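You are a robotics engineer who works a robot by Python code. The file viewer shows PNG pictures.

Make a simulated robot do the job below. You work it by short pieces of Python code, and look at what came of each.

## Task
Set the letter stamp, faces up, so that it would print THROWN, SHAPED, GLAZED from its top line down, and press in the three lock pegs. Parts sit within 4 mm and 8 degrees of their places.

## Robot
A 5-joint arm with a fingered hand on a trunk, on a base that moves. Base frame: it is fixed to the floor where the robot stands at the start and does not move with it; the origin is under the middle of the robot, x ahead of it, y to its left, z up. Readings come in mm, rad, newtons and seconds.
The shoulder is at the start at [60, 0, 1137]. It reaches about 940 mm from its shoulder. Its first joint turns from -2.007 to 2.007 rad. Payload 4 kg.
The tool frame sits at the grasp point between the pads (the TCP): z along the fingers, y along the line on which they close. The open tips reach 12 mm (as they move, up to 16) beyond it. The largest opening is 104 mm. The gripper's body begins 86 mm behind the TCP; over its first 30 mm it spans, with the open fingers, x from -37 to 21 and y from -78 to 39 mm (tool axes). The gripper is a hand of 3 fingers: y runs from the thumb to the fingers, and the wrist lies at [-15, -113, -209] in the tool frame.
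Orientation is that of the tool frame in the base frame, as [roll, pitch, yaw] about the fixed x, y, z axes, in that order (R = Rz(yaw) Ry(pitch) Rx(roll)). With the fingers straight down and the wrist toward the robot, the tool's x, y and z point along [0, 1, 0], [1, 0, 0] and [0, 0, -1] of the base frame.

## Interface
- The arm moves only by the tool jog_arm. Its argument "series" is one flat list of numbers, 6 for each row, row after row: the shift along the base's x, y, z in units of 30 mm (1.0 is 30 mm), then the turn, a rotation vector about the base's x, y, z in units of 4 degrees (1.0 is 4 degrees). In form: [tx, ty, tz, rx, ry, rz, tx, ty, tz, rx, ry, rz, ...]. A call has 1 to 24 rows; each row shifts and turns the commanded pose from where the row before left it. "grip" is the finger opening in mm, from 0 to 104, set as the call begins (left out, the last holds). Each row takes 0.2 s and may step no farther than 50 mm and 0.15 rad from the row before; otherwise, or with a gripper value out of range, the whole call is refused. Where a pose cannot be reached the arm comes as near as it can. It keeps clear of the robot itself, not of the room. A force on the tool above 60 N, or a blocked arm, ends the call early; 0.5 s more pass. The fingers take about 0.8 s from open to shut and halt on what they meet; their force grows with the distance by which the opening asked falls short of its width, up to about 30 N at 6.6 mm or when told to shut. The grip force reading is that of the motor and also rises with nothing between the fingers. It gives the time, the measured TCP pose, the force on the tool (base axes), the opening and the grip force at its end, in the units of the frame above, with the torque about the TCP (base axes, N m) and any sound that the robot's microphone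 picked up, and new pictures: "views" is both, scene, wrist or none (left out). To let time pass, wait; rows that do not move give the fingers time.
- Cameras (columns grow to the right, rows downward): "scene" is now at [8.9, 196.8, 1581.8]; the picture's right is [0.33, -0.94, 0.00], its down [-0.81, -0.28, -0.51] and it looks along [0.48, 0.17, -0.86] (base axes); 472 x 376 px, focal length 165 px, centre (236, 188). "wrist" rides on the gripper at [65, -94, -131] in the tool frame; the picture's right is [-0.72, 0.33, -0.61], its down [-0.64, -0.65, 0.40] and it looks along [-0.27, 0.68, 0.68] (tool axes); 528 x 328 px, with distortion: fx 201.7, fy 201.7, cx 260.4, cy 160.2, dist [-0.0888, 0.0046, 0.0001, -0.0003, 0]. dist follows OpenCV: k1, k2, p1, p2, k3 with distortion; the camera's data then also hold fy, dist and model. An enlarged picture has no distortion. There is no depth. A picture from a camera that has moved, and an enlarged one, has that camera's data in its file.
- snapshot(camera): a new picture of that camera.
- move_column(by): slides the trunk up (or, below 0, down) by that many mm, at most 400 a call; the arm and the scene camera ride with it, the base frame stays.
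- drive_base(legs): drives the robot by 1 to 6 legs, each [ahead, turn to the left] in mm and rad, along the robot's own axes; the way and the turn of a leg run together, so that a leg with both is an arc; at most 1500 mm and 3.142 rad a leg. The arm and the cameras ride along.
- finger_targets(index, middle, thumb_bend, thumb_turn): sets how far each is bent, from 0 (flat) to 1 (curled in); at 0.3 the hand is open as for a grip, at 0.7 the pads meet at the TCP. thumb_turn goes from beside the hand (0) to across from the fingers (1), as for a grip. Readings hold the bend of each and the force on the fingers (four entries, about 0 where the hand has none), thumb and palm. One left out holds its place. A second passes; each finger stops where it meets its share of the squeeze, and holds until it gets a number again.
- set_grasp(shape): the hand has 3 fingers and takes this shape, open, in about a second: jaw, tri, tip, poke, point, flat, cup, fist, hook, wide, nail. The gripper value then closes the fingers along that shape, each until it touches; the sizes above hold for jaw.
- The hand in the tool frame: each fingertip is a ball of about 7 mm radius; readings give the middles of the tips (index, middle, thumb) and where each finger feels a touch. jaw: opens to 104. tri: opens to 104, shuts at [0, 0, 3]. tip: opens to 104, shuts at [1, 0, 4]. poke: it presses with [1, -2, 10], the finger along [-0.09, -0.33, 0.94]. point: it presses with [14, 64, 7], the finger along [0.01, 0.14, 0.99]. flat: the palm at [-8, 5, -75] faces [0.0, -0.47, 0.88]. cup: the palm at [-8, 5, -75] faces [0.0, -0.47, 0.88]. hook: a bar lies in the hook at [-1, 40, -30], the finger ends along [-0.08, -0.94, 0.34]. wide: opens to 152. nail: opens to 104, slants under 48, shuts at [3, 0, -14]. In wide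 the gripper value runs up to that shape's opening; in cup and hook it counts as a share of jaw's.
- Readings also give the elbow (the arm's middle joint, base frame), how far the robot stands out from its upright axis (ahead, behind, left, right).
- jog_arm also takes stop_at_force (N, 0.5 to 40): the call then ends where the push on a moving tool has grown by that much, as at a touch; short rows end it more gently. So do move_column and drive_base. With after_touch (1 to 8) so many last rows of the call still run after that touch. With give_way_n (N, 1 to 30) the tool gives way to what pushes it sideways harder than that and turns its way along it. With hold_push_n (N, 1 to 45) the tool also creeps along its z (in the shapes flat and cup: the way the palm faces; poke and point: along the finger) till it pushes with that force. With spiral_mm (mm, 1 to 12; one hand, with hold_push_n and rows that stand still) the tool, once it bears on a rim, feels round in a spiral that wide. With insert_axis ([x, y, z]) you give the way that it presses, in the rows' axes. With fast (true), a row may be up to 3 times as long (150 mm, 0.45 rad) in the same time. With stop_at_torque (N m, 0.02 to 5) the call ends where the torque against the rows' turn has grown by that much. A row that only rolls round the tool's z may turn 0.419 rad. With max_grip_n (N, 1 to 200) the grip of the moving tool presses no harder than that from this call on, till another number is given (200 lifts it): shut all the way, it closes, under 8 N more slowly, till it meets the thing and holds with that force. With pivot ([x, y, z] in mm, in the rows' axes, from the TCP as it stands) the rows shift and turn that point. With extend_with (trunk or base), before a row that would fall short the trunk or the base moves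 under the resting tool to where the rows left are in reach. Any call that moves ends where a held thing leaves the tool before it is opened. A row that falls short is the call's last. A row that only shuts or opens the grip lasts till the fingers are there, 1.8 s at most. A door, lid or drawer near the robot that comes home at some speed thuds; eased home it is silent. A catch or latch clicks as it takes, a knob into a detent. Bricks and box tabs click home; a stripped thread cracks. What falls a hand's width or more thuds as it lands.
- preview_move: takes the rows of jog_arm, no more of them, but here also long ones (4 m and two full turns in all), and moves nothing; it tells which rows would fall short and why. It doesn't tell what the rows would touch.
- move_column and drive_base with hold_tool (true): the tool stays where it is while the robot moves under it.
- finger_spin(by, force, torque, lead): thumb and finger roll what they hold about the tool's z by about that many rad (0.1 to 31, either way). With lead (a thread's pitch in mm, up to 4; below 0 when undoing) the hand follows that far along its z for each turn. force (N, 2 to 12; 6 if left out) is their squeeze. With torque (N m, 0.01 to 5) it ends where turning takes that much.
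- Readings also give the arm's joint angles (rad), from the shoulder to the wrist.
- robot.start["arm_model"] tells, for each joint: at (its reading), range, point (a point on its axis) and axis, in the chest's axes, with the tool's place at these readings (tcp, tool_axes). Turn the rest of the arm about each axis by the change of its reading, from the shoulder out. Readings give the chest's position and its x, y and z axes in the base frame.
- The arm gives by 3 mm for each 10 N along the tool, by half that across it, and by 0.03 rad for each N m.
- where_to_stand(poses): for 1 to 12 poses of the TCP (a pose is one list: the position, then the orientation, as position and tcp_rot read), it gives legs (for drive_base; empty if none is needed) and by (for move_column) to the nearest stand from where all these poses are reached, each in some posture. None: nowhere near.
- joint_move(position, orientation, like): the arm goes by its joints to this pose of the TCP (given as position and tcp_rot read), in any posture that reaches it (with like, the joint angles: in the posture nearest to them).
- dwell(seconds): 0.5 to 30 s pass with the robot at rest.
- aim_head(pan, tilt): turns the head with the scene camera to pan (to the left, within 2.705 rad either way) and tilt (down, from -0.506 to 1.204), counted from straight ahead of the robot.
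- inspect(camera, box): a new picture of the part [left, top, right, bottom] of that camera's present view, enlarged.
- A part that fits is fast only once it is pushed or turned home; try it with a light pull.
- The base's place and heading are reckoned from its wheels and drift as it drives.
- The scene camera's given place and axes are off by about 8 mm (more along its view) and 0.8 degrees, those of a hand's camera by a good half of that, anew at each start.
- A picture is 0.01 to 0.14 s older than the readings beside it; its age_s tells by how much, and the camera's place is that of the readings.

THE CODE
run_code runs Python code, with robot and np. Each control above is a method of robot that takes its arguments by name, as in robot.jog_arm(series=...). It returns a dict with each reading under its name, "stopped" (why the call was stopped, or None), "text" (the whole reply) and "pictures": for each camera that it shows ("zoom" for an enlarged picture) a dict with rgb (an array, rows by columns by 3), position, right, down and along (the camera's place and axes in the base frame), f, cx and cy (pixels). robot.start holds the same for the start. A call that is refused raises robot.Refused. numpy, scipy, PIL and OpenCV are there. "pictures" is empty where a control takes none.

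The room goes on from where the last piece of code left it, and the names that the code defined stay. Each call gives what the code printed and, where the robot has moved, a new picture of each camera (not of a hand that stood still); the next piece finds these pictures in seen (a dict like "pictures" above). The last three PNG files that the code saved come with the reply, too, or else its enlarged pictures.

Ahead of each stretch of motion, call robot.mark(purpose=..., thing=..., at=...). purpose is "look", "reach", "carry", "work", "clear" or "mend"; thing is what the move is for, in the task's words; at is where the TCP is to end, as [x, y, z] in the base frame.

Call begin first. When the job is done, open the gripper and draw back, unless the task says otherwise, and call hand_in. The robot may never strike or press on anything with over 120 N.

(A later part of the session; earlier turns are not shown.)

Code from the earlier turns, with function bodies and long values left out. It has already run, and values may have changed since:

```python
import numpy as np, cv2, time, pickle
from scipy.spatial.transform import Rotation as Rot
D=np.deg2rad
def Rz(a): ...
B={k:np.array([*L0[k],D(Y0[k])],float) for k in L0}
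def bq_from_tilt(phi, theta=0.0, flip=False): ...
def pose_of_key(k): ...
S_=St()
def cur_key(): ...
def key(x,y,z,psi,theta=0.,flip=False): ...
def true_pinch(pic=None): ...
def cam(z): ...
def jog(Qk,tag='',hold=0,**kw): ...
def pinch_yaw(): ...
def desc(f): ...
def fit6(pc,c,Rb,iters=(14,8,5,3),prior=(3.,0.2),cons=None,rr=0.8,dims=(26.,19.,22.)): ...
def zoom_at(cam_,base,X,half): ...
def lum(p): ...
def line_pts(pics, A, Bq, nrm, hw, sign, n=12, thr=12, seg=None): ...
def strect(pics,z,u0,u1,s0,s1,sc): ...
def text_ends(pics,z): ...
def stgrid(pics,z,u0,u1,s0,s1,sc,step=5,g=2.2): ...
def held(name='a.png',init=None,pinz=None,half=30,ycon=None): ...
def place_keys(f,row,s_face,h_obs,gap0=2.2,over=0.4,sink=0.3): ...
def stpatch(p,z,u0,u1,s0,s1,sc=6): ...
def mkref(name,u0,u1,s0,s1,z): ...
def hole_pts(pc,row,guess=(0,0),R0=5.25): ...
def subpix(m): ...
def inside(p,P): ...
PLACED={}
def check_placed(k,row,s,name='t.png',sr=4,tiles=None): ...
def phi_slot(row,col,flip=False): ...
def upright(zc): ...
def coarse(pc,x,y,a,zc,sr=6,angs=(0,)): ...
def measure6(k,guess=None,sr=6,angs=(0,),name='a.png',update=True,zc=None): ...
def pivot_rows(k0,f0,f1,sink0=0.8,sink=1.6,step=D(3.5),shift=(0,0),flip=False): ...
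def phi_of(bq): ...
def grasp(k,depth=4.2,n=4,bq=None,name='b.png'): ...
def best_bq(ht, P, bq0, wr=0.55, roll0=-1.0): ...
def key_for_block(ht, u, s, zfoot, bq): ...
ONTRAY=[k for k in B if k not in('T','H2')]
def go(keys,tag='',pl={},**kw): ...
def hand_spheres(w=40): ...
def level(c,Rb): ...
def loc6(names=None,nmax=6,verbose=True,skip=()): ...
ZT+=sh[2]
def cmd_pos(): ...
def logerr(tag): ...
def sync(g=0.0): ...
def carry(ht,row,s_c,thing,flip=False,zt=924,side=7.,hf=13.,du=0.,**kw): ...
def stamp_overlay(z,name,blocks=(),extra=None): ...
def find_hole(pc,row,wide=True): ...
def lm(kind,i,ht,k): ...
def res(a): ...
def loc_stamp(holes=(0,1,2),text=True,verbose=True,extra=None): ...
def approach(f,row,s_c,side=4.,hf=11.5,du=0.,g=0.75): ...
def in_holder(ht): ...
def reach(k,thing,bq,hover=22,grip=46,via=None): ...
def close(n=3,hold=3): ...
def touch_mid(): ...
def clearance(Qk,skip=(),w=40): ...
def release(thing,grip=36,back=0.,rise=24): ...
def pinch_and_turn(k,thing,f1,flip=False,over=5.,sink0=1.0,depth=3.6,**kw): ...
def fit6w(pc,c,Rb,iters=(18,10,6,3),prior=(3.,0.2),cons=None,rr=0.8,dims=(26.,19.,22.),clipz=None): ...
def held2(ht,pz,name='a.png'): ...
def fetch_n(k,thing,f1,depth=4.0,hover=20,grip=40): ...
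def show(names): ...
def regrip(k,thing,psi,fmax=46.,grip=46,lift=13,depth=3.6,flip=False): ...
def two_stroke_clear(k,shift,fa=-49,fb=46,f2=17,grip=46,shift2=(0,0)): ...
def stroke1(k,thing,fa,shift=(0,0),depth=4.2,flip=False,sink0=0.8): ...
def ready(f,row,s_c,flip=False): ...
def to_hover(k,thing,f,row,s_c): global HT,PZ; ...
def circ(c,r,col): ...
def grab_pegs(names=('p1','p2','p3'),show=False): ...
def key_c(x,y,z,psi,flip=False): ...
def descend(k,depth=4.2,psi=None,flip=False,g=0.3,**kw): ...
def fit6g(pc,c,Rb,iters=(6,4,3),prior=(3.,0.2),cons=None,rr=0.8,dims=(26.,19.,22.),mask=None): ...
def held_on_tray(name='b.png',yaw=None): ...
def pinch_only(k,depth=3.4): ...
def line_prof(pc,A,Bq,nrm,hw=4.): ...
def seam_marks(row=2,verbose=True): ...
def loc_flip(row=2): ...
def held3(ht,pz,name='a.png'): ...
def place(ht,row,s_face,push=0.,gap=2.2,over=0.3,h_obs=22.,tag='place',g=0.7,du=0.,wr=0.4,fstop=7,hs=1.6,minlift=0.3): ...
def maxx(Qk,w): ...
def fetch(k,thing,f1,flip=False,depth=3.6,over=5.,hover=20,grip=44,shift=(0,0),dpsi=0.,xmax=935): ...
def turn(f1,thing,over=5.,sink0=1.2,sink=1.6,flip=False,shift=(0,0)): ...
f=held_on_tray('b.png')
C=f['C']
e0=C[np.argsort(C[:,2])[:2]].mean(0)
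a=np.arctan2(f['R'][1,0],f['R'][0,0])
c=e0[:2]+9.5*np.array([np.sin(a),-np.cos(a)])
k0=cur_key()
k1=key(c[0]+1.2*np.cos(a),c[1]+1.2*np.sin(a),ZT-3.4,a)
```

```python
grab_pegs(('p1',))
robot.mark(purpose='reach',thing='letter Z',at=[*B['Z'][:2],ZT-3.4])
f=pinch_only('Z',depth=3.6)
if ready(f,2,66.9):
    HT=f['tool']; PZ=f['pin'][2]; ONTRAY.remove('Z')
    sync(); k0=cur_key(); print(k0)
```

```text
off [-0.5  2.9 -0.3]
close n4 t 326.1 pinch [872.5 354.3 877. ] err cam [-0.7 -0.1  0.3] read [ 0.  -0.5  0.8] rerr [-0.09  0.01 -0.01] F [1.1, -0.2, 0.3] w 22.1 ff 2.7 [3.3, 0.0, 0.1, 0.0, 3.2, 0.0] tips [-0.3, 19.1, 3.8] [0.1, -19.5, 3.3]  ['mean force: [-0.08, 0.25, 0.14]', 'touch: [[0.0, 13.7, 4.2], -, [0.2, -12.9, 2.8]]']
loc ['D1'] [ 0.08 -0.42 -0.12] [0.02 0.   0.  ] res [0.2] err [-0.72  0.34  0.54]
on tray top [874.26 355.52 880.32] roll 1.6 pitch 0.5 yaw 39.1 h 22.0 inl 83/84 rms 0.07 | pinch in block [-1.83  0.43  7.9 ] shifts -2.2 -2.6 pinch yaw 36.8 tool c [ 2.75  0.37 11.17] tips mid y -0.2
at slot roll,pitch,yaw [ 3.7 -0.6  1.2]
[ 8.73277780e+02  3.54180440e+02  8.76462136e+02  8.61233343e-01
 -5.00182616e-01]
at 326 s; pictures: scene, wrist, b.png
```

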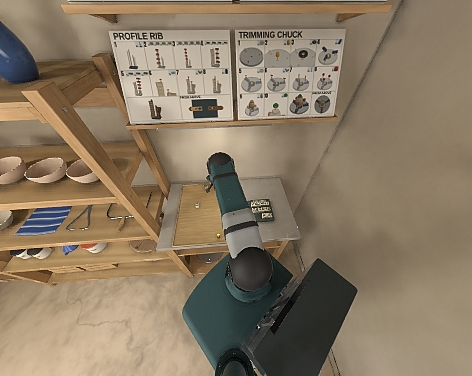

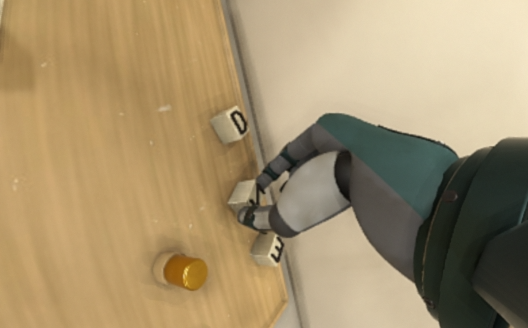

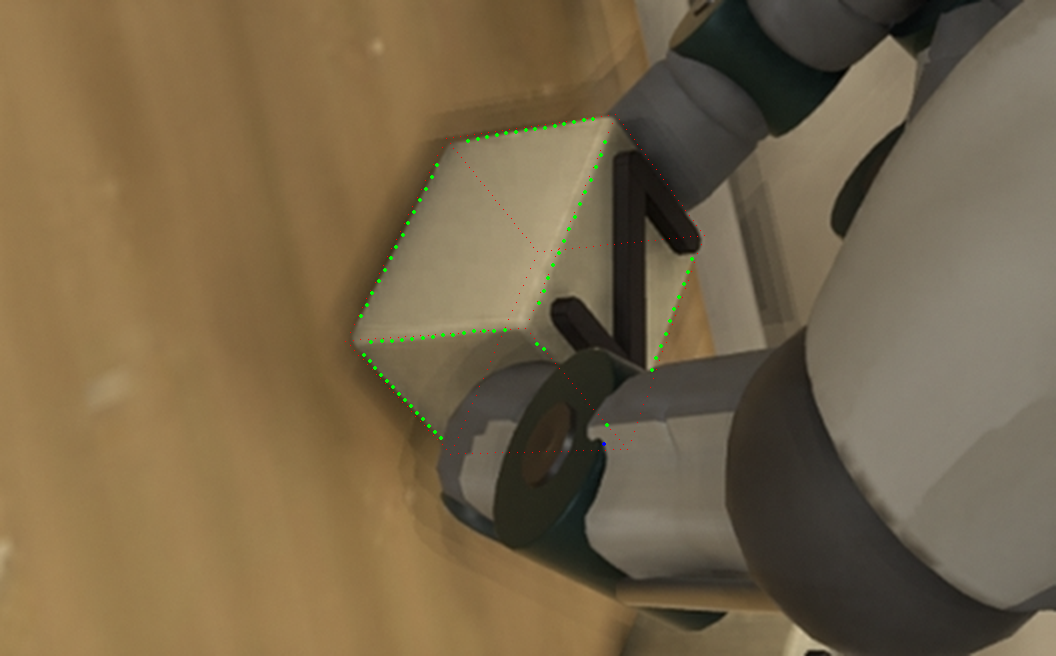

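```python
carry(HT,2,66.9,'letter Z',zt=933,side=5.5,hf=13,grip=0,max_grip_n=3); loc_stamp(); f=held3(HT,PZ)
```

```text
bq [ 49.2 -25.1] block roll,pitch,yaw [ 3.7 -0.6  1.2]
{'floor': (31.7, 0), '@P': (7.4, 0)}
carry n15 t 329.4 pinch [609.2  63.3 897.9] err cam [ 0.7 -0.9 -0.2] read [ 1.7 -0.5  0.2] rerr [ 0.19 -0.09 -0.33] F [0.2, 0.3, -0.7] w 21.8 ff 3.3 [3.0, 0.0, 0.1, 0.1, 3.1, 0.0] tips [-0.3, 19.1, 3.8] [0.1, -19.5, 3.3]  ['touch: [[0.0, 12.7, 4.1], -, [0.3, -13.1, 3.2]]']
loc ['h0', 'h1', 'h2'] [ 0.61 -0.36 -0.86] [ 0.07 -0.   -0.03] res 0.8 0.44 pinch [-89.65  71.09 898.97] err [ 0.64 -0.46  0.84]
held top [611.08  63.   902.14] roll 3.2 pitch -0.4 yaw 4.2 h 22.0 inl 76/76 rms 0.06 | pinch in block [-1.86  0.76  7.8 ] shifts -0.9 -1.6 pinch yaw 2.3 tool c [ 2.3   0.37 11.22] touch mid 0.1
foot centre [-87.68  71.41  13.91] lowest 13.3
at 329 s; pictures: scene, wrist, a.png
```

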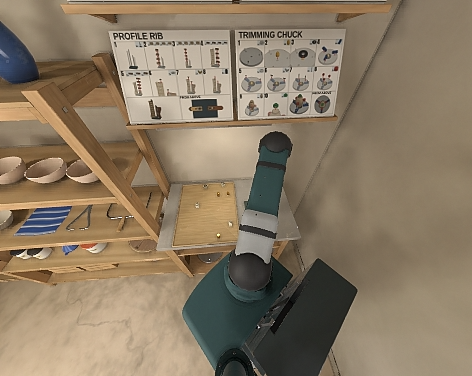

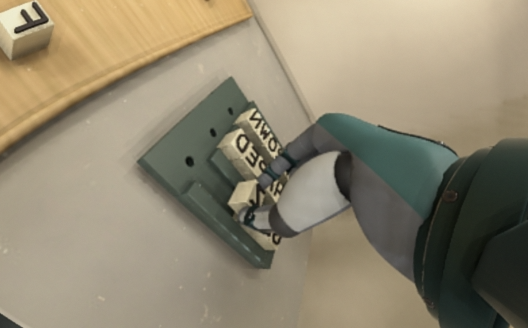

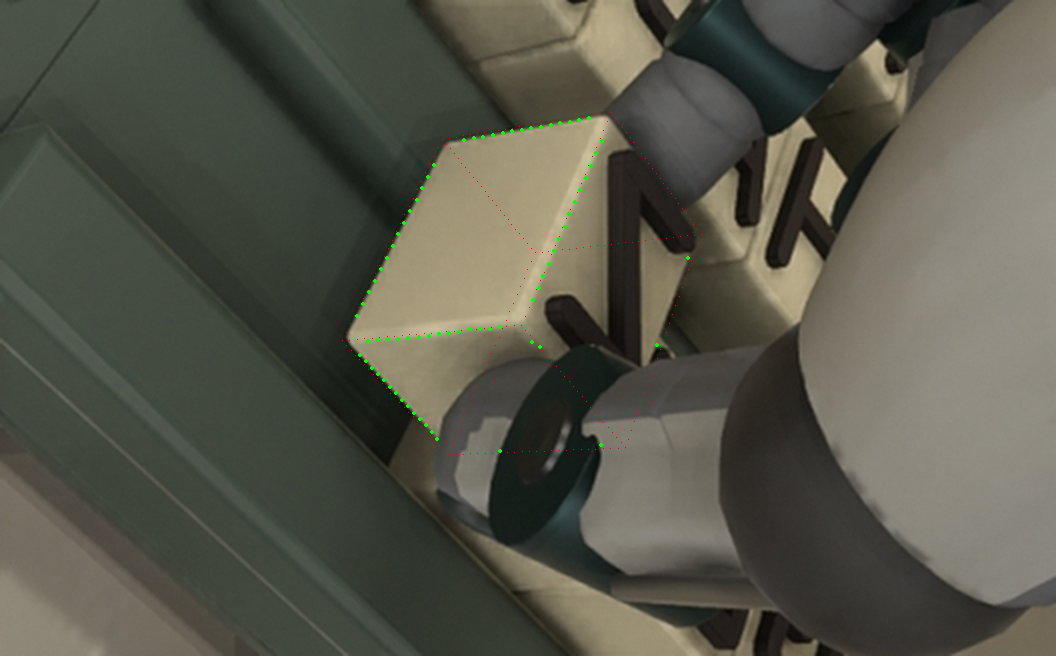

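```python
place(f['tool'],2,57.3,push=0.8,over=0.5,wr=0.5); loc_stamp(); f2=held2(f['tool'],PZ)
```

```text
block roll,pitch,yaw [ 3.2 -0.4  0.9]
foot above floor at the end 0.3
place n9 t 331.5 pinch [609.5  60.3 887.3] err cam [0.7 0.7 1.6] read [ 0.6 -0.6  0.3] rerr [-0.03 -0.13 -0.14] F [-0.3, 0.0, -0.4] w 21.9 ff 3.0 [3.4, 0.0, 0.1, 0.0, 3.3, 0.0] tips [-0.3, 17.8, 3.9] [0.1, -19.5, 3.3]  ['touch: [[0.5, 13.4, 3.9], -, [0.4, -13.1, 3.6]]']
loc ['h0', 'h1', 'h2'] [-1.02  1.   -0.32] [-0.02 -0.02 -0.01] res 0.2 0.1 pinch [-90.8   67.54 886.43] err [-0.51  0.61  0.68]
held top [610.17  59.46 889.3 ] roll 2.1 pitch -1.4 yaw 4.5 h 22.0 inl 58/58 rms 0.10 | pinch in block [-1.97  0.77  8.15] shifts -3.9 -4.8 pinch yaw 1.4 tool c [ 2.29  0.62 11.55] touch mid -0.0
foot centre [-88.36  67.52   1.06] lowest 0.4
at 332 s; pictures: scene, wrist, a.png
```

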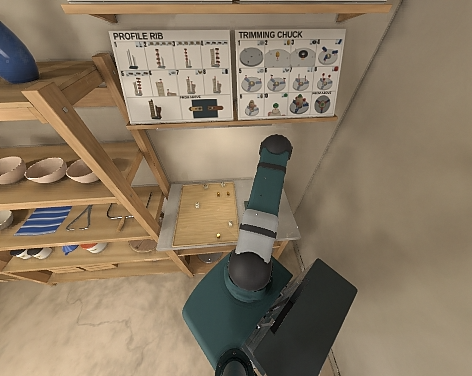

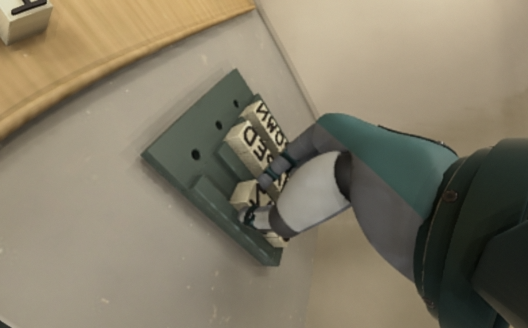

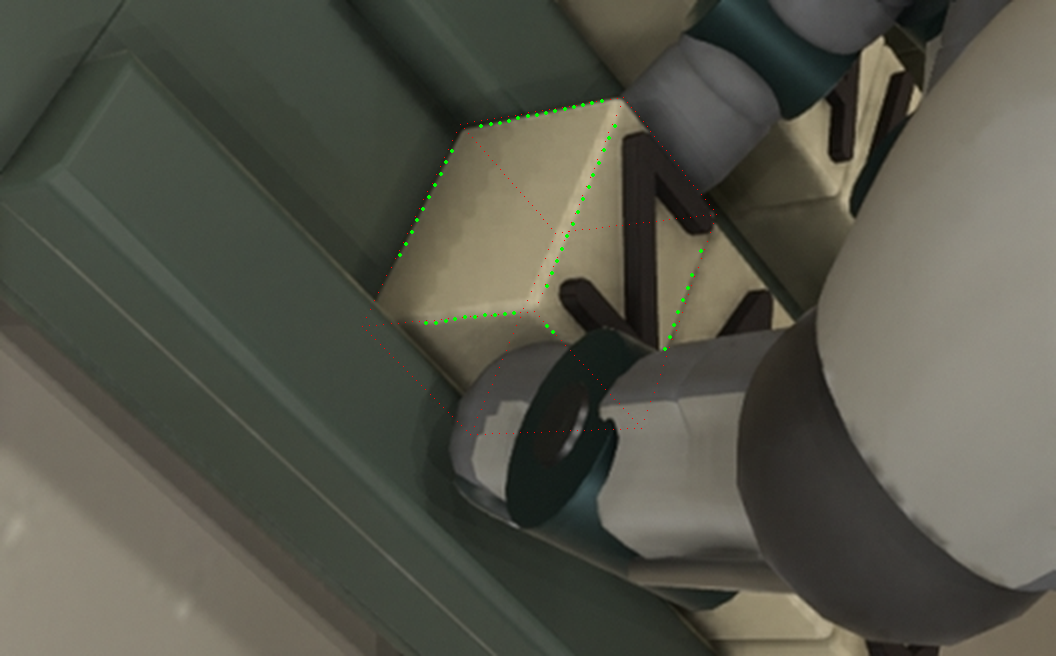

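```python
release('letter Z',grip=29,back=0.3); loc_stamp(); PLACED['Z']=check_placed('Z',2,67.2)
assert abs(PLACED['Z'][1]-67.5)<2.5
fetch('E1','letter E',phi_slot(2,4)-D(2),depth=3.2,over=3,shift=(-9,-4))
```

```text
release n6 t 333.0 pinch [607.9  62.3 908.1] err cam [-0.7  0.3 -1.2] read [-0.5  0.  -0.5] rerr [ 0.13 -0.19 -0.31] F [0.0, -0.5, 0.7] w 27.1 ff 0.1 [0.1, 0.1, 0.1, 0.0, 0.0, 0.0] tips [0.1, 22.8, 3.9] [-0.6, -23.5, 3.1]  []
loc ['h0', 'h1', 'h2'] [ 0.39  0.23 -0.61] [ 0.01  0.01 -0.01] res 0.2 0.16 pinch [-91.4   69.59 908.71] err [-1.07  0.24 -0.62]
Z u -0.35 s 67.05 free z -1.1 roll -0.9 pitch 1.1 yaw -0.6 88
phi 20.1 -> 12.7 {'floor': (8.9, 0)} {'floor': (10.1, 0)} (np.float64(930.5), 11) (np.float64(929.8), 11)
{'floor': (33.3, 0)}
to E1 n12 t 335.9 pinch [891.5 299.4 899.9] err cam [ 1.4 -1.4 -0.1] read [ 1.3 -1.   0.3] rerr [-0.08  0.16 -0.16] F [0.4, -0.1, -0.3] w 40.1 ff 0.1 [0.0, 0.0, 0.1, 0.0, 0.1, 0.1] tips [-0.1, 28.7, 4.2] [-1.2, -29.7, 2.8]  []
loc ['E1', 'D1'] [-0.55 -0.03 -0.3 ] [ 0.01 -0.02 -0.02] res [0.9 0.9] err [ 0.85 -1.27 -0.39]
E1 [890.28 300.7 ] yaw 34.1 moved [ 0.2 -0.2] turned -0.1 inl 89/94 rms 0.13
down n4 t 336.9 pinch [889.4 300.8 876.9] err cam [-0.8  0.1  0.1] read [ 1.1 -0.6  0.2] rerr [-0.01  0.1  -0.09] F [0.1, 0.4, 0.4] w 40.1 ff 0.1 [0.0, 0.1, 0.0, 0.0, 0.0, 0.0] tips [-0.1, 28.7, 4.2] [-1.2, -29.7, 2.8]  []
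loc ['E1', 'D1'] [-0.37 -0.03  0.35] [ 0.01 -0.01 -0.05] res [0.7 0.8] err [-0.74  0.21 -0.34]
at 337 s; pictures: scene, wrist, t.png, c.png, a.png
```

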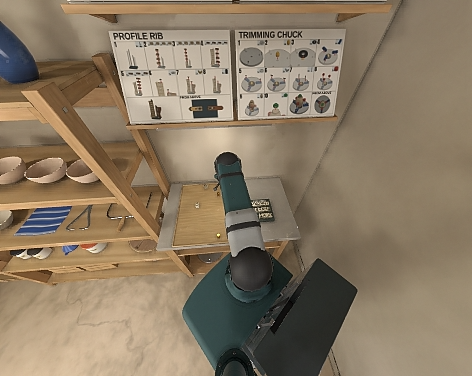

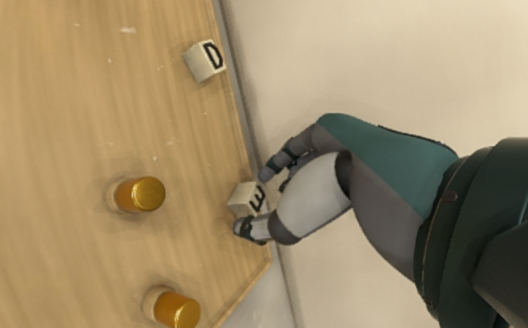

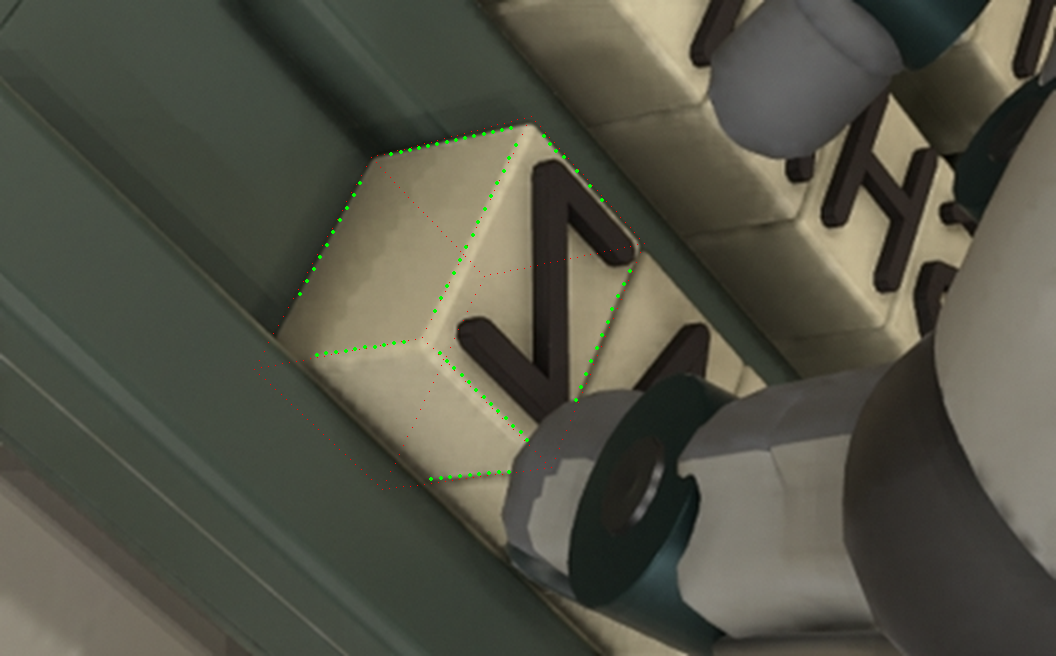

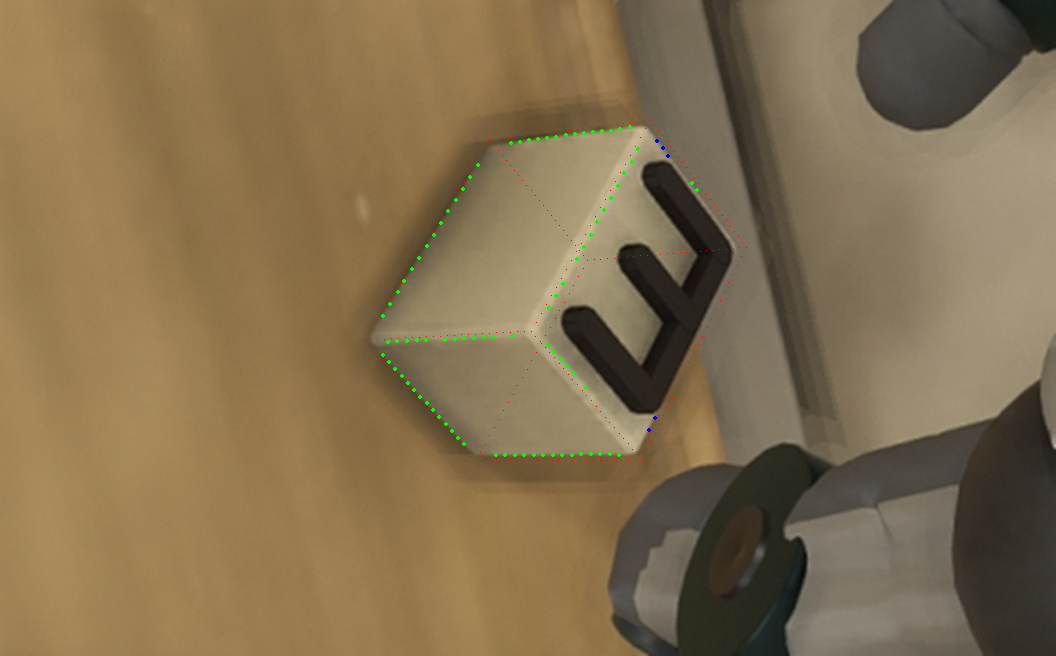

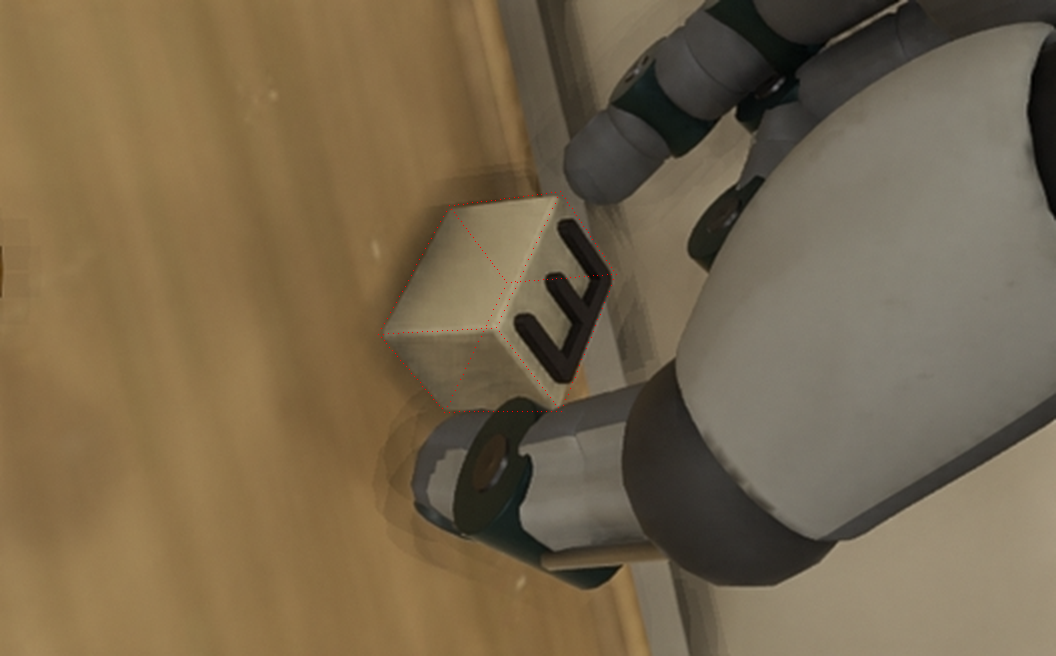

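```python
grab_pegs(('p1','p2'))
f=pinch_and_turn('E1','letter E',phi_slot(2,4)-D(2.5),over=3,depth=3.2,shift=(-7,-4),sink0=0.9)
if ready(f,2,86):
    HT=f['tool']; PZ=f['pin'][2]; ONTRAY.remove('E1')
    carry(HT,2,86,'letter E',zt=932,side=5,hf=13,grip=0,max_grip_n=3); loc_stamp(); f=held3(HT,PZ)
```

```text
off [-0.7  0.2 -0.3]
close n4 t 338.5 pinch [891.6 300.7 878. ] err cam [1.3 0.1 0.9] read [-1.1  0.1  1.1] rerr [ 0.02  0.04 -0.04] F [-0.4, 0.5, 0.0] w 20.5 ff 2.8 [2.6, 0.1, 0.1, 0.0, 2.8, 0.0] tips [0.0, 18.3, 3.6] [0.2, -20.1, 3.4]  ['mean force: [-0.17, -0.2, 0.43]', 'touch: [[0.6, 12.7, 4.1], -, [-0.2, -12.8, 2.1]]']
pivot n6 t 340.1 pinch [882.6 296.7 876.3] err cam [-0.3  0.   0.5] read [-0.1 -0.3  0.1] rerr [ 0.16 -0.25 -0.28] F [0.0, 0.8, 0.1] w 22.8 ff 0.6 [1.2, 0.0, 0.1, 0.1, 1.2, 0.0] tips [0.0, 18.3, 3.6] [0.2, -20.1, 3.4]  ['touch: [[0.1, 12.9, 3.5], -, [0.2, -13.1, 3.2]]']
loc ['D1'] [-0.45  0.44 -0.19] [-0.01 -0.02 -0.01] res [0.6] err [-0.84 -0.22  0.13]
on tray top [883.24 296.62 880.31] roll 1.3 pitch -0.4 yaw 24.6 h 22.0 inl 74/74 rms 0.07 | pinch in block [-1.14  0.27  6.64] shifts -1.2 -1.9 pinch yaw 24.2 tool c [ 1.69 -0.23 10.11] tips mid y -0.9
at slot roll,pitch,yaw [-0.9 -0.   0. ]
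bq [ 50.8 -23.1] block roll,pitch,yaw [-0.9 -0.   0. ]
{'floor': (30.1, 0), '@E2': (5.8, 0), '@D2': (6.8, 0)}
carry n14 t 343.4 pinch [609.1  84.3 895.5] err cam [ 0.8  0.1 -1.4] read [ 0.3  0.6 -2. ] rerr [ 0.07 -0.23 -0.31] F [0.1, -0.7, 0.2] w 23.2 ff 3.0 [2.8, 0.0, 0.0, 0.1, 2.8, 0.0] tips [0.0, 18.3, 3.6] [-0.6, -19.1, 2.6]  ['touch: [[0.5, 13.0, 4.1], -, [-0.2, -12.5, 3.0]]']
loc ['h0', 'h1', 'h2'] [-0.58  0.2  -1.34] [ 0.01 -0.01  0.  ] res 0.2 0.16 pinch [-89.87  92.38 895.78] err [-0.42  0.85 -1.11]
held top [609.19  84.7  899.77] roll -1.2 pitch -0.4 yaw 4.3 h 22.0 inl 70/70 rms 0.07 | pinch in block [-1.34  0.52  7.03] shifts -0.8 0.2 pinch yaw 3.1 tool c [ 1.500e+00 -1.000e-02  1.056e+01] touch mid 0.2
foot centre [-88.39  91.5   11.51] lowest 11.2
at 343 s; pictures: scene, wrist, b.png, a.png
```

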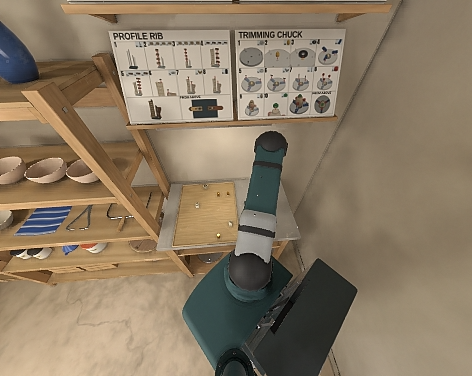

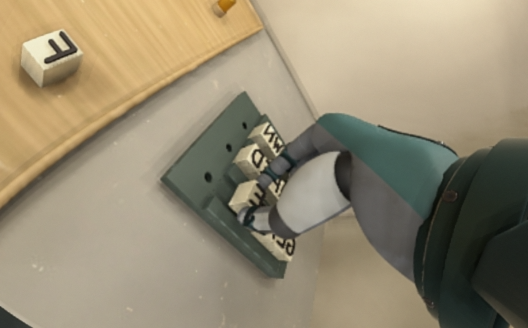

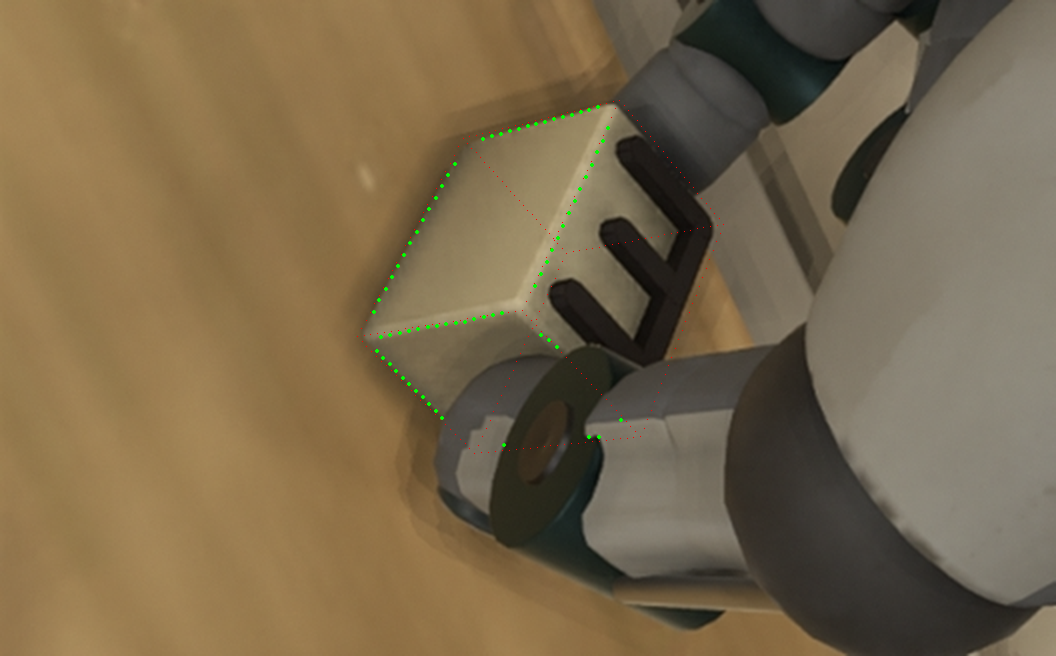

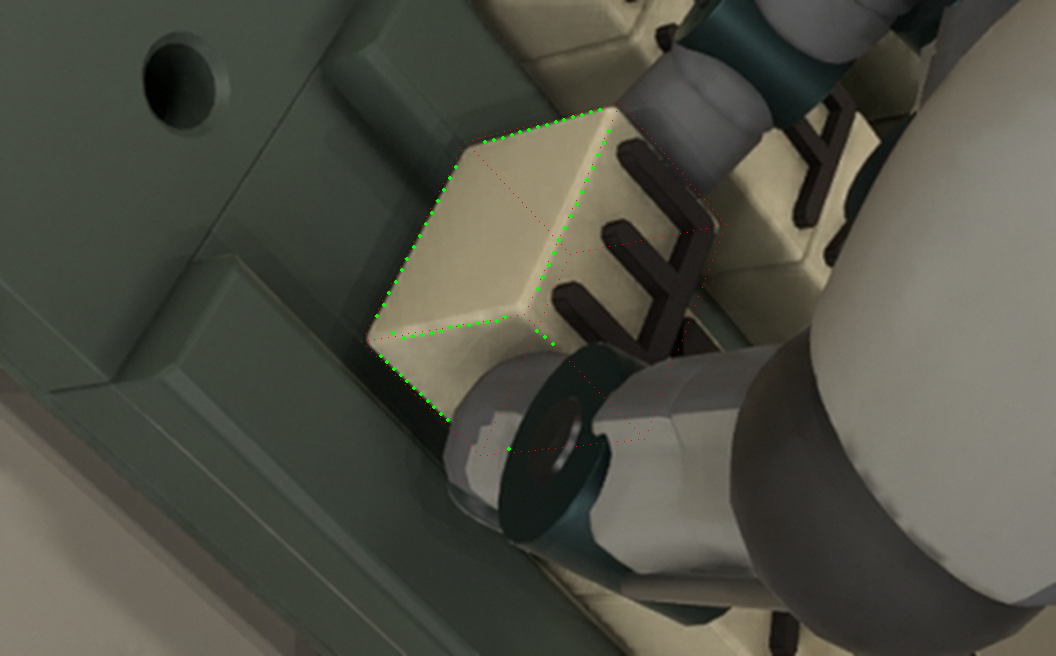

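```python
place(f['tool'],2,76.4,push=0.6,over=0.5,wr=0.45); loc_stamp(); f2=held2(f['tool'],PZ)
x,y,a=B['D1']; kk=key(x,y,ZT-4,a+np.pi/2); f0=phi_of(kk[3:]); print(np.degrees(f0))
for sh in ((0,0),(-6,-3),(-10,-5)):
    Q=pivot_rows(kk,f0,D(48),shift=sh); xx,yy=x+sh[0],y+sh[1]
    Q2=[np.r_[xx,yy,ZT-3.6+16*h,bq_from_tilt(D(48-92*t))] for t,h in ((0,0),(0.03,0.3),(0.15,0.75),(0.33,0.97),(0.5,1),(0.67,0.97),(0.85,0.85),(0.98,0.55),(1,0))]
    Q3=pivot_rows(Q2[-1],D(-44),D(21))
    print(sh,clearance(Q,skip=['D1'],w=19),clearance(Q2,skip=['D1'],w=48),clearance(Q3,skip=['D1'],w=26),maxx(Q,19),maxx(Q2,48),maxx(Q3,26))
```

```text
block roll,pitch,yaw [-0.2 -0.1  0.1]
foot above floor at the end 0.3
place n9 t 345.3 pinch [610.3  79.1 886.5] err cam [1.9 0.2 1.9] read [ 0.1 -0.3  1.2] rerr [-0.   -0.35 -0.19] F [-1.0, 1.0, -0.8] w 23.2 ff 3.1 [2.9, 0.0, 0.1, 0.1, 2.9, 0.0] tips [0.0, 18.3, 3.6] [-0.6, -19.1, 2.6]  ['touch: [[-0.9, 13.5, 4.0], -, [0.1, -12.6, 3.2]]']
loc ['h0', 'h1', 'h2'] [-0.47  1.02 -2.51] [ 0.   -0.01 -0.01] res 0.8 0.47 pinch [-90.27  86.96 887.39] err [-0.62  0.77  2.78]
held top [608.9   79.11 891.57] roll 0.4 pitch 0.6 yaw 2.1 h 22.0 inl 59/60 rms 0.04 | pinch in block [-1.12  0.51  6.81] shifts 2.2 3.7 pinch yaw 1.2 tool c [ 1.53 -0.35 10.34] touch mid 0.3
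foot centre [-89.33  86.57   3.31] lowest 3.1
7.81078759627194
(0, 0) {'floor': (7.6, 0)} {'floor': (9.3, 0)} {'floor': (7.1, 0)} (np.float64(916.6), 11) (np.float64(928.1), 3) (np.float64(923.7), 12)
(-6, -3) {'floor': (7.6, 0)} {'floor': (9.3, 0)} {'floor': (7.1, 0)} (np.float64(916.3), 11) (np.float64(922.0), 3) (np.float64(917.7), 12)
(-10, -5) {'floor': (7.6, 0)} {'floor': (9.3, 0)} {'floor': (7.1, 0)} (np.float64(916.1), 11) (np.float64(918.0), 3) (np.float64(913.6), 12)
at 345 s; pictures: scene, wrist, a.png
```

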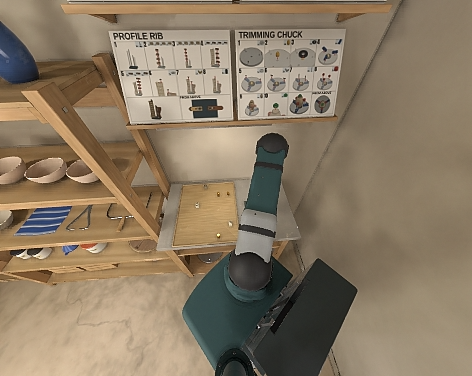

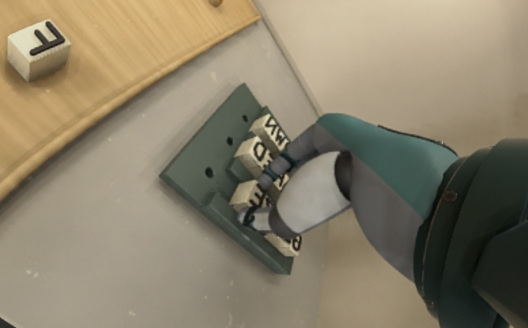

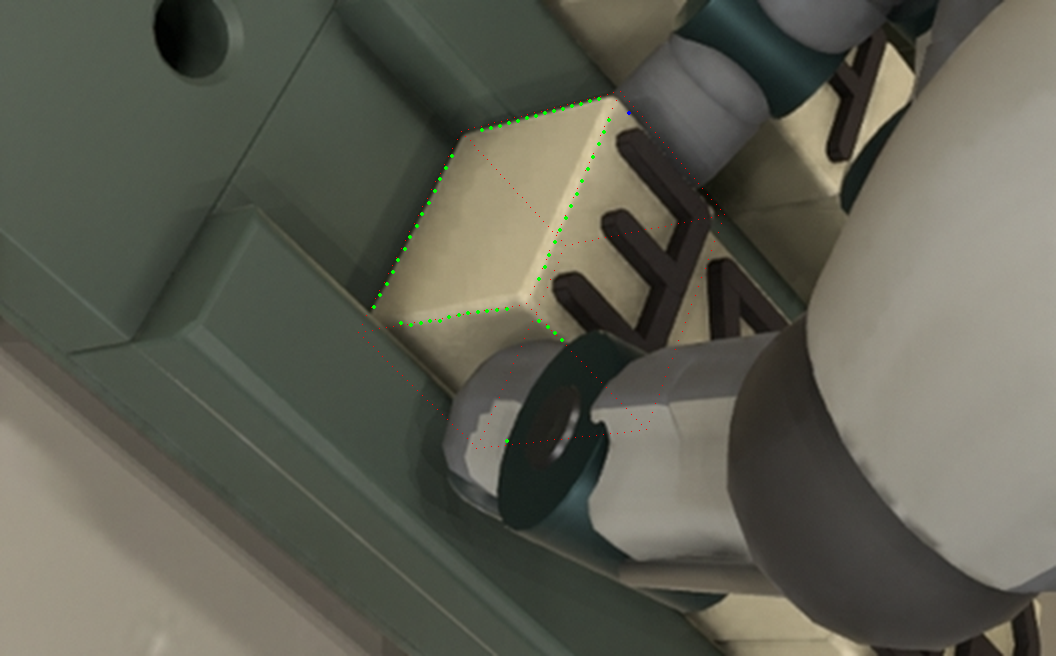

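```python
release('letter E',grip=29,back=0.3); loc_stamp(); PLACED['E1']=check_placed('E1',2,86.3)
assert abs(PLACED['E1'][1]-86.5)<2.5
fetch_n('D1','letter D',D(48))
```

```text
release n6 t 347.4 pinch [609.5  81.  909.1] err cam [ 1.4  0.2 -0.3] read [ 2.2  0.1 -1.3] rerr [ 0.12 -0.02 -0.26] F [0.4, -0.9, 0.2] w 28.1 ff 0.0 [0.1, 0.0, 0.1, 0.1, 0.1, 0.0] tips [-0.1, 21.7, 4.0] [-0.3, -21.8, 2.8]  []
loc ['h0', 'h1', 'h2'] [ 0.5  -0.15 -1.31] [ 0.03  0.02 -0.  ] res 0.4 0.29 pinch [-88.99  88.66 910.32] err [0.87 0.58 0.91]
E1 u -0.09 s 85.81 free z -0.3 roll -0.8 pitch 1.4 yaw -1.6 88
phi 7.8 -> 48.0 {'floor': (7.6, 0)} {'floor': (9.2, 0)}
{'floor': (33.2, 0)}
to D1 n13 t 350.3 pinch [872.3 425.2 900.1] err cam [1.9 1.1 0.1] read [ 0.3  0.7 -0.5] rerr [ 0.19  0.   -0.17] F [0.9, 0.3, -0.6] w 37.5 ff 0.1 [0.0, 0.1, 0.0, 0.0, 0.0, 0.0] tips [-0.3, 26.7, 4.3] [0.0, -27.7, 3.0]  []
no landmarks
D1 [871.8  425.11] yaw -60.2 moved [1.4 1. ] turned 0.7 inl 85/85 rms 0.11
down n4 t 351.4 pinch [871.7 425.6 874.8] err cam [-0.1  0.5 -1.2] read [ 1.4  1.1 -0.5] rerr [ 0.29  0.13 -0.49] F [0.7, 0.3, -0.4] w 37.5 ff 0.1 [0.0, 0.0, 0.0, 0.0, 0.0, 0.0] tips [-0.3, 26.7, 4.3] [0.0, -27.7, 3.0]  []
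loc ['D1'] [ 0.88 -1.81  0.15] [ 0.04  0.03 -0.  ] res [0.3] err [ 1.05  1.94 -0.04]
at 351 s; pictures: scene, wrist, t.png, c.png, a.png
```

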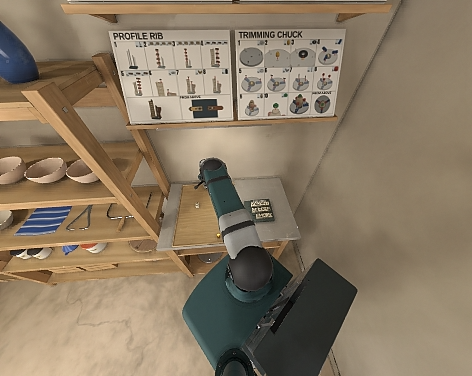

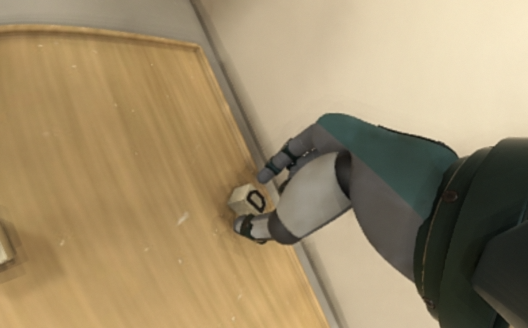

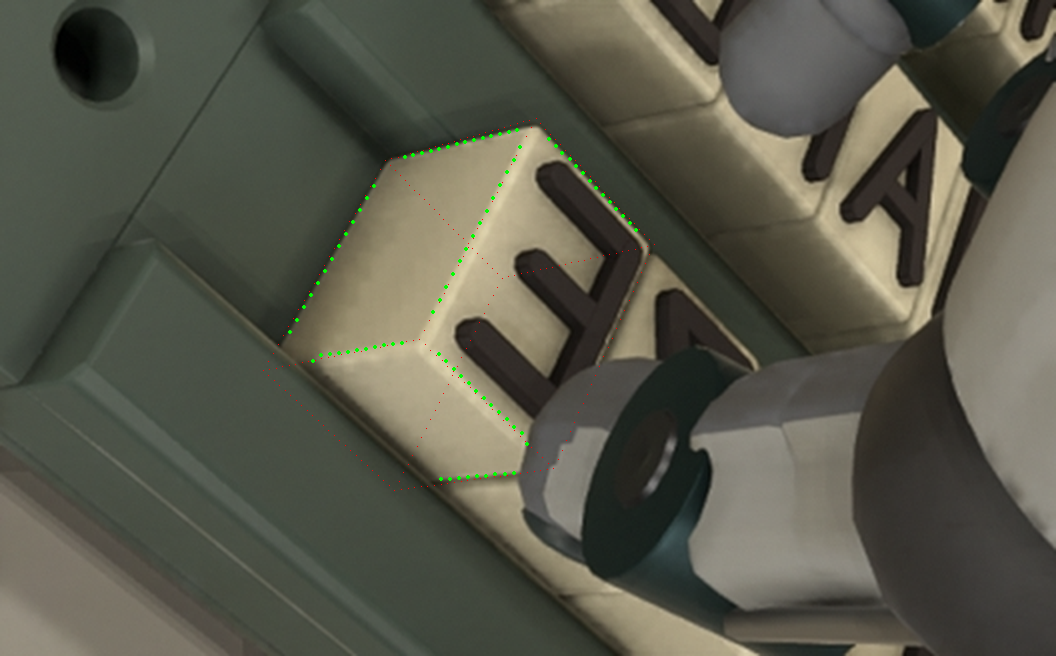

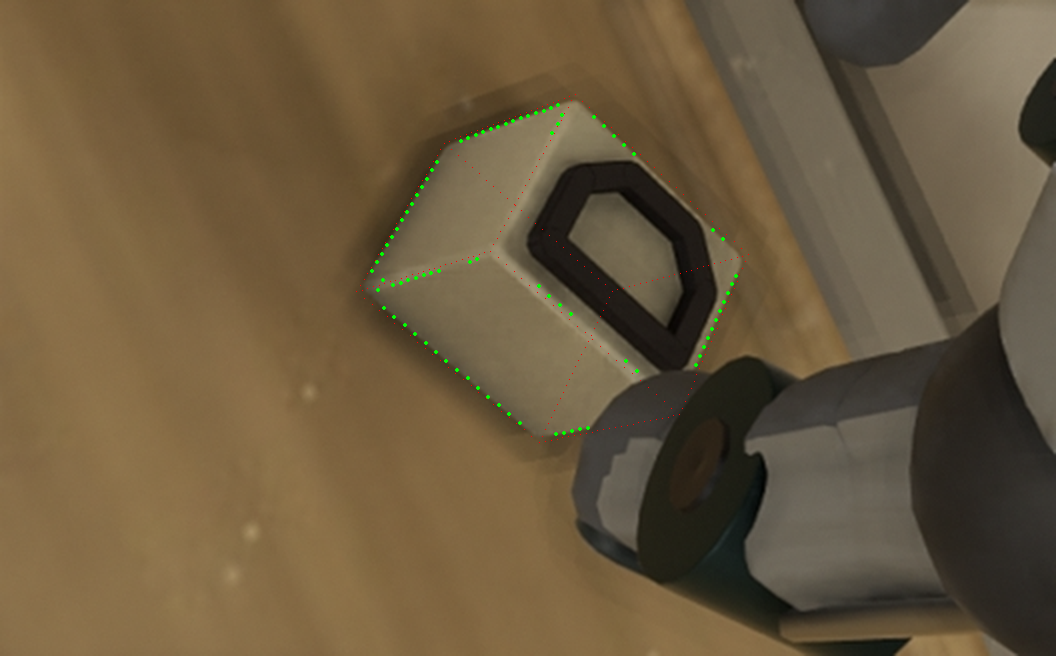

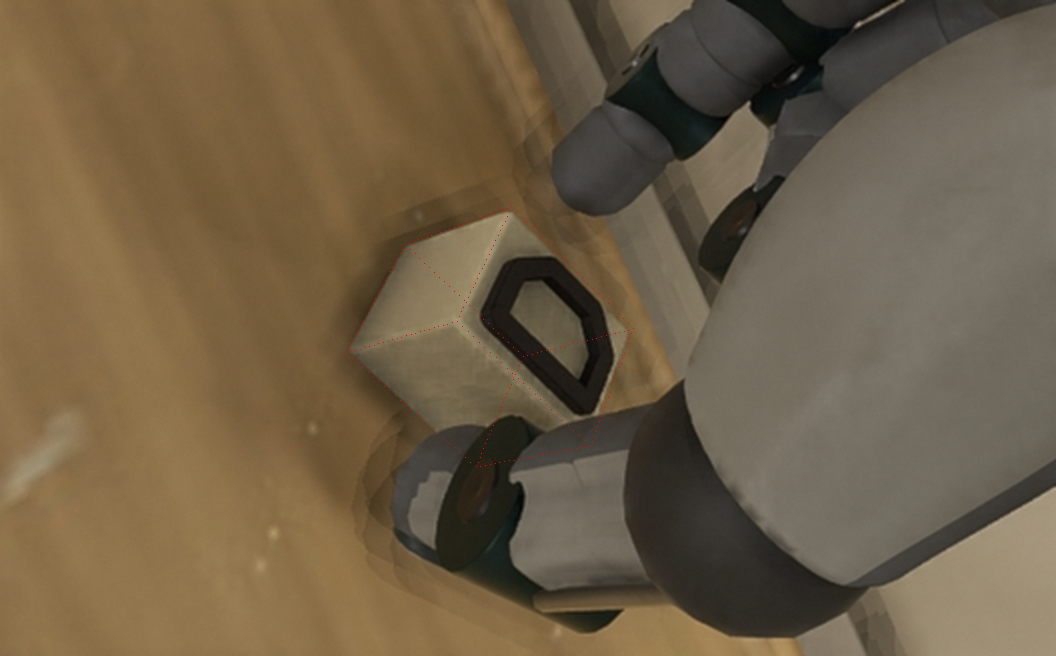

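```python
f=stroke1('D1','letter D',48.5,shift=(-4,-6),sink0=1.0)
z=zoom_at('wrist',S_.pic,[*B['D1'][:2],ZT-11],28); pc=cam(z); ff=fit6(pc,np.r_[B['D1'][:2],ZT-11],Rz(B['D1'][2]),prior=(8.,0.2)); print(ff['c'],desc(ff))
```

```text
off [1.1 1.9 0.2]
close n4 t 352.7 pinch [872.1 424.1 874.1] err cam [ 1.4  0.8 -1.9] read [ 1.9  1.4 -1.1] rerr [ 0.29  0.07 -0.4 ] F [-0.1, 0.1, -1.2] w 14.1 ff 2.9 [2.8, 0.0, 0.0, 0.1, 3.0, 0.1] tips [1.2, 13.2, 3.6] [0.2, -17.5, 3.7]  ['mean force: [-0.12, -0.2, -0.16]', 'touch: [[1.2, 7.2, 3.4], -, [0.0, -11.6, 3.3]]']
pivot n10 t 355.0 pinch [866.3 419.  873.5] err cam [-1.   1.5  0.3] read [-0.6 -1.   0.9] rerr [ 0.4  -0.15 -0.21] F [-0.5, 0.3, 0.7] w 14.1 ff 0.5 [2.4, 0.0, 0.0, 0.0, 2.4, 0.0] tips [0.3, 12.8, 4.5] [0.2, -17.5, 3.7]  ['touch: [[0.4, 7.9, 4.6], -, [-0.2, -11.0, 3.8]]']
no landmarks
[866.3 419.  873.5] pinch turned 36.5
D1 [868.45 419.77] yaw -25.1 moved [-3.4 -5.3] turned 35.1 inl 53/53 rms 0.07
[870.67148926 420.41310463 868.23268021] top [870.7  420.39 879.23] roll 0.1 pitch 0.2 yaw -24.0 h 22.0 inl 55/55 rms 0.05
at 355 s; pictures: scene, wrist, b.png
```

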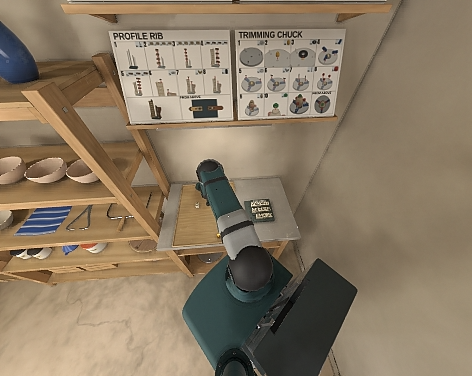

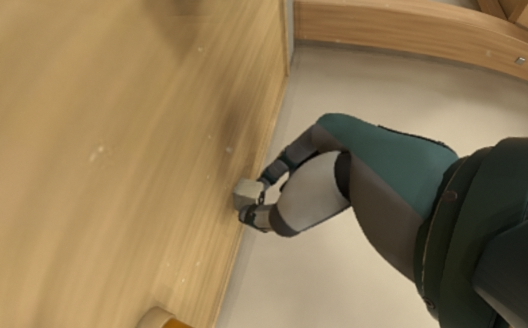

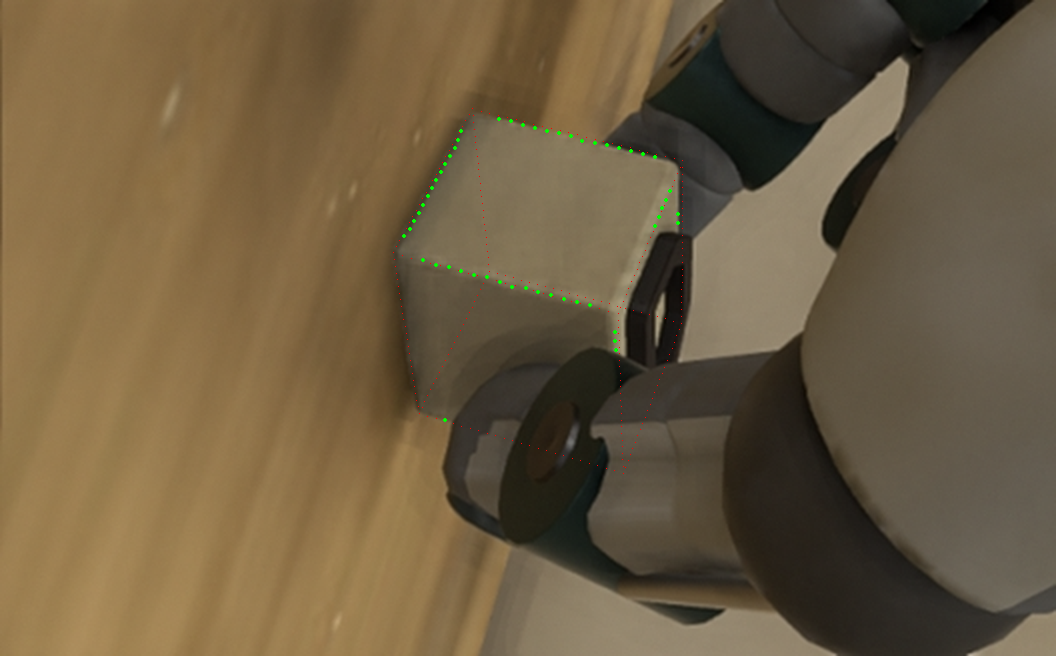

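```python
B['D1']=np.r_[868.6,418.8,D(-24.6)]
regrip('D1','letter D',B['D1'][2],grip=48,lift=17,depth=2.8)
loc6(skip=['D1']); f=measure6('D1',angs=D(np.array([-4,0,4])),name='c.png'); print(true_pinch(),np.degrees(pinch_yaw()))
grab_pegs(('p1',))
```

```text
phi 48.5 -> -40.3, heading -24.6 for -24.6
21 {'floor': (10.1, 0), 'D1': (8.4, 4)}
regrip n21 t 359.6 pinch [868.7 419.3 875.4] err cam [ 0.1  0.5 -1.8] read [-0.1  0.4 -1.2] rerr [-0.12  0.16  0.1 ] F [0.1, 0.7, -0.2] w 47.2 ff 0.0 [0.0, 0.0, 0.0, 0.0, 0.0, 0.1] tips [0.1, 30.9, 4.6] [-0.2, -32.1, 3.5]  []
no landmarks
D1 [865.54 416.47] yaw -24.8 moved [-3.1 -2.3] turned -0.2 inl 86/89 rms 0.09
[868.71977304 419.25335851 875.39203883] -24.736953242029507
at 360 s; pictures: scene, wrist, c.png
```

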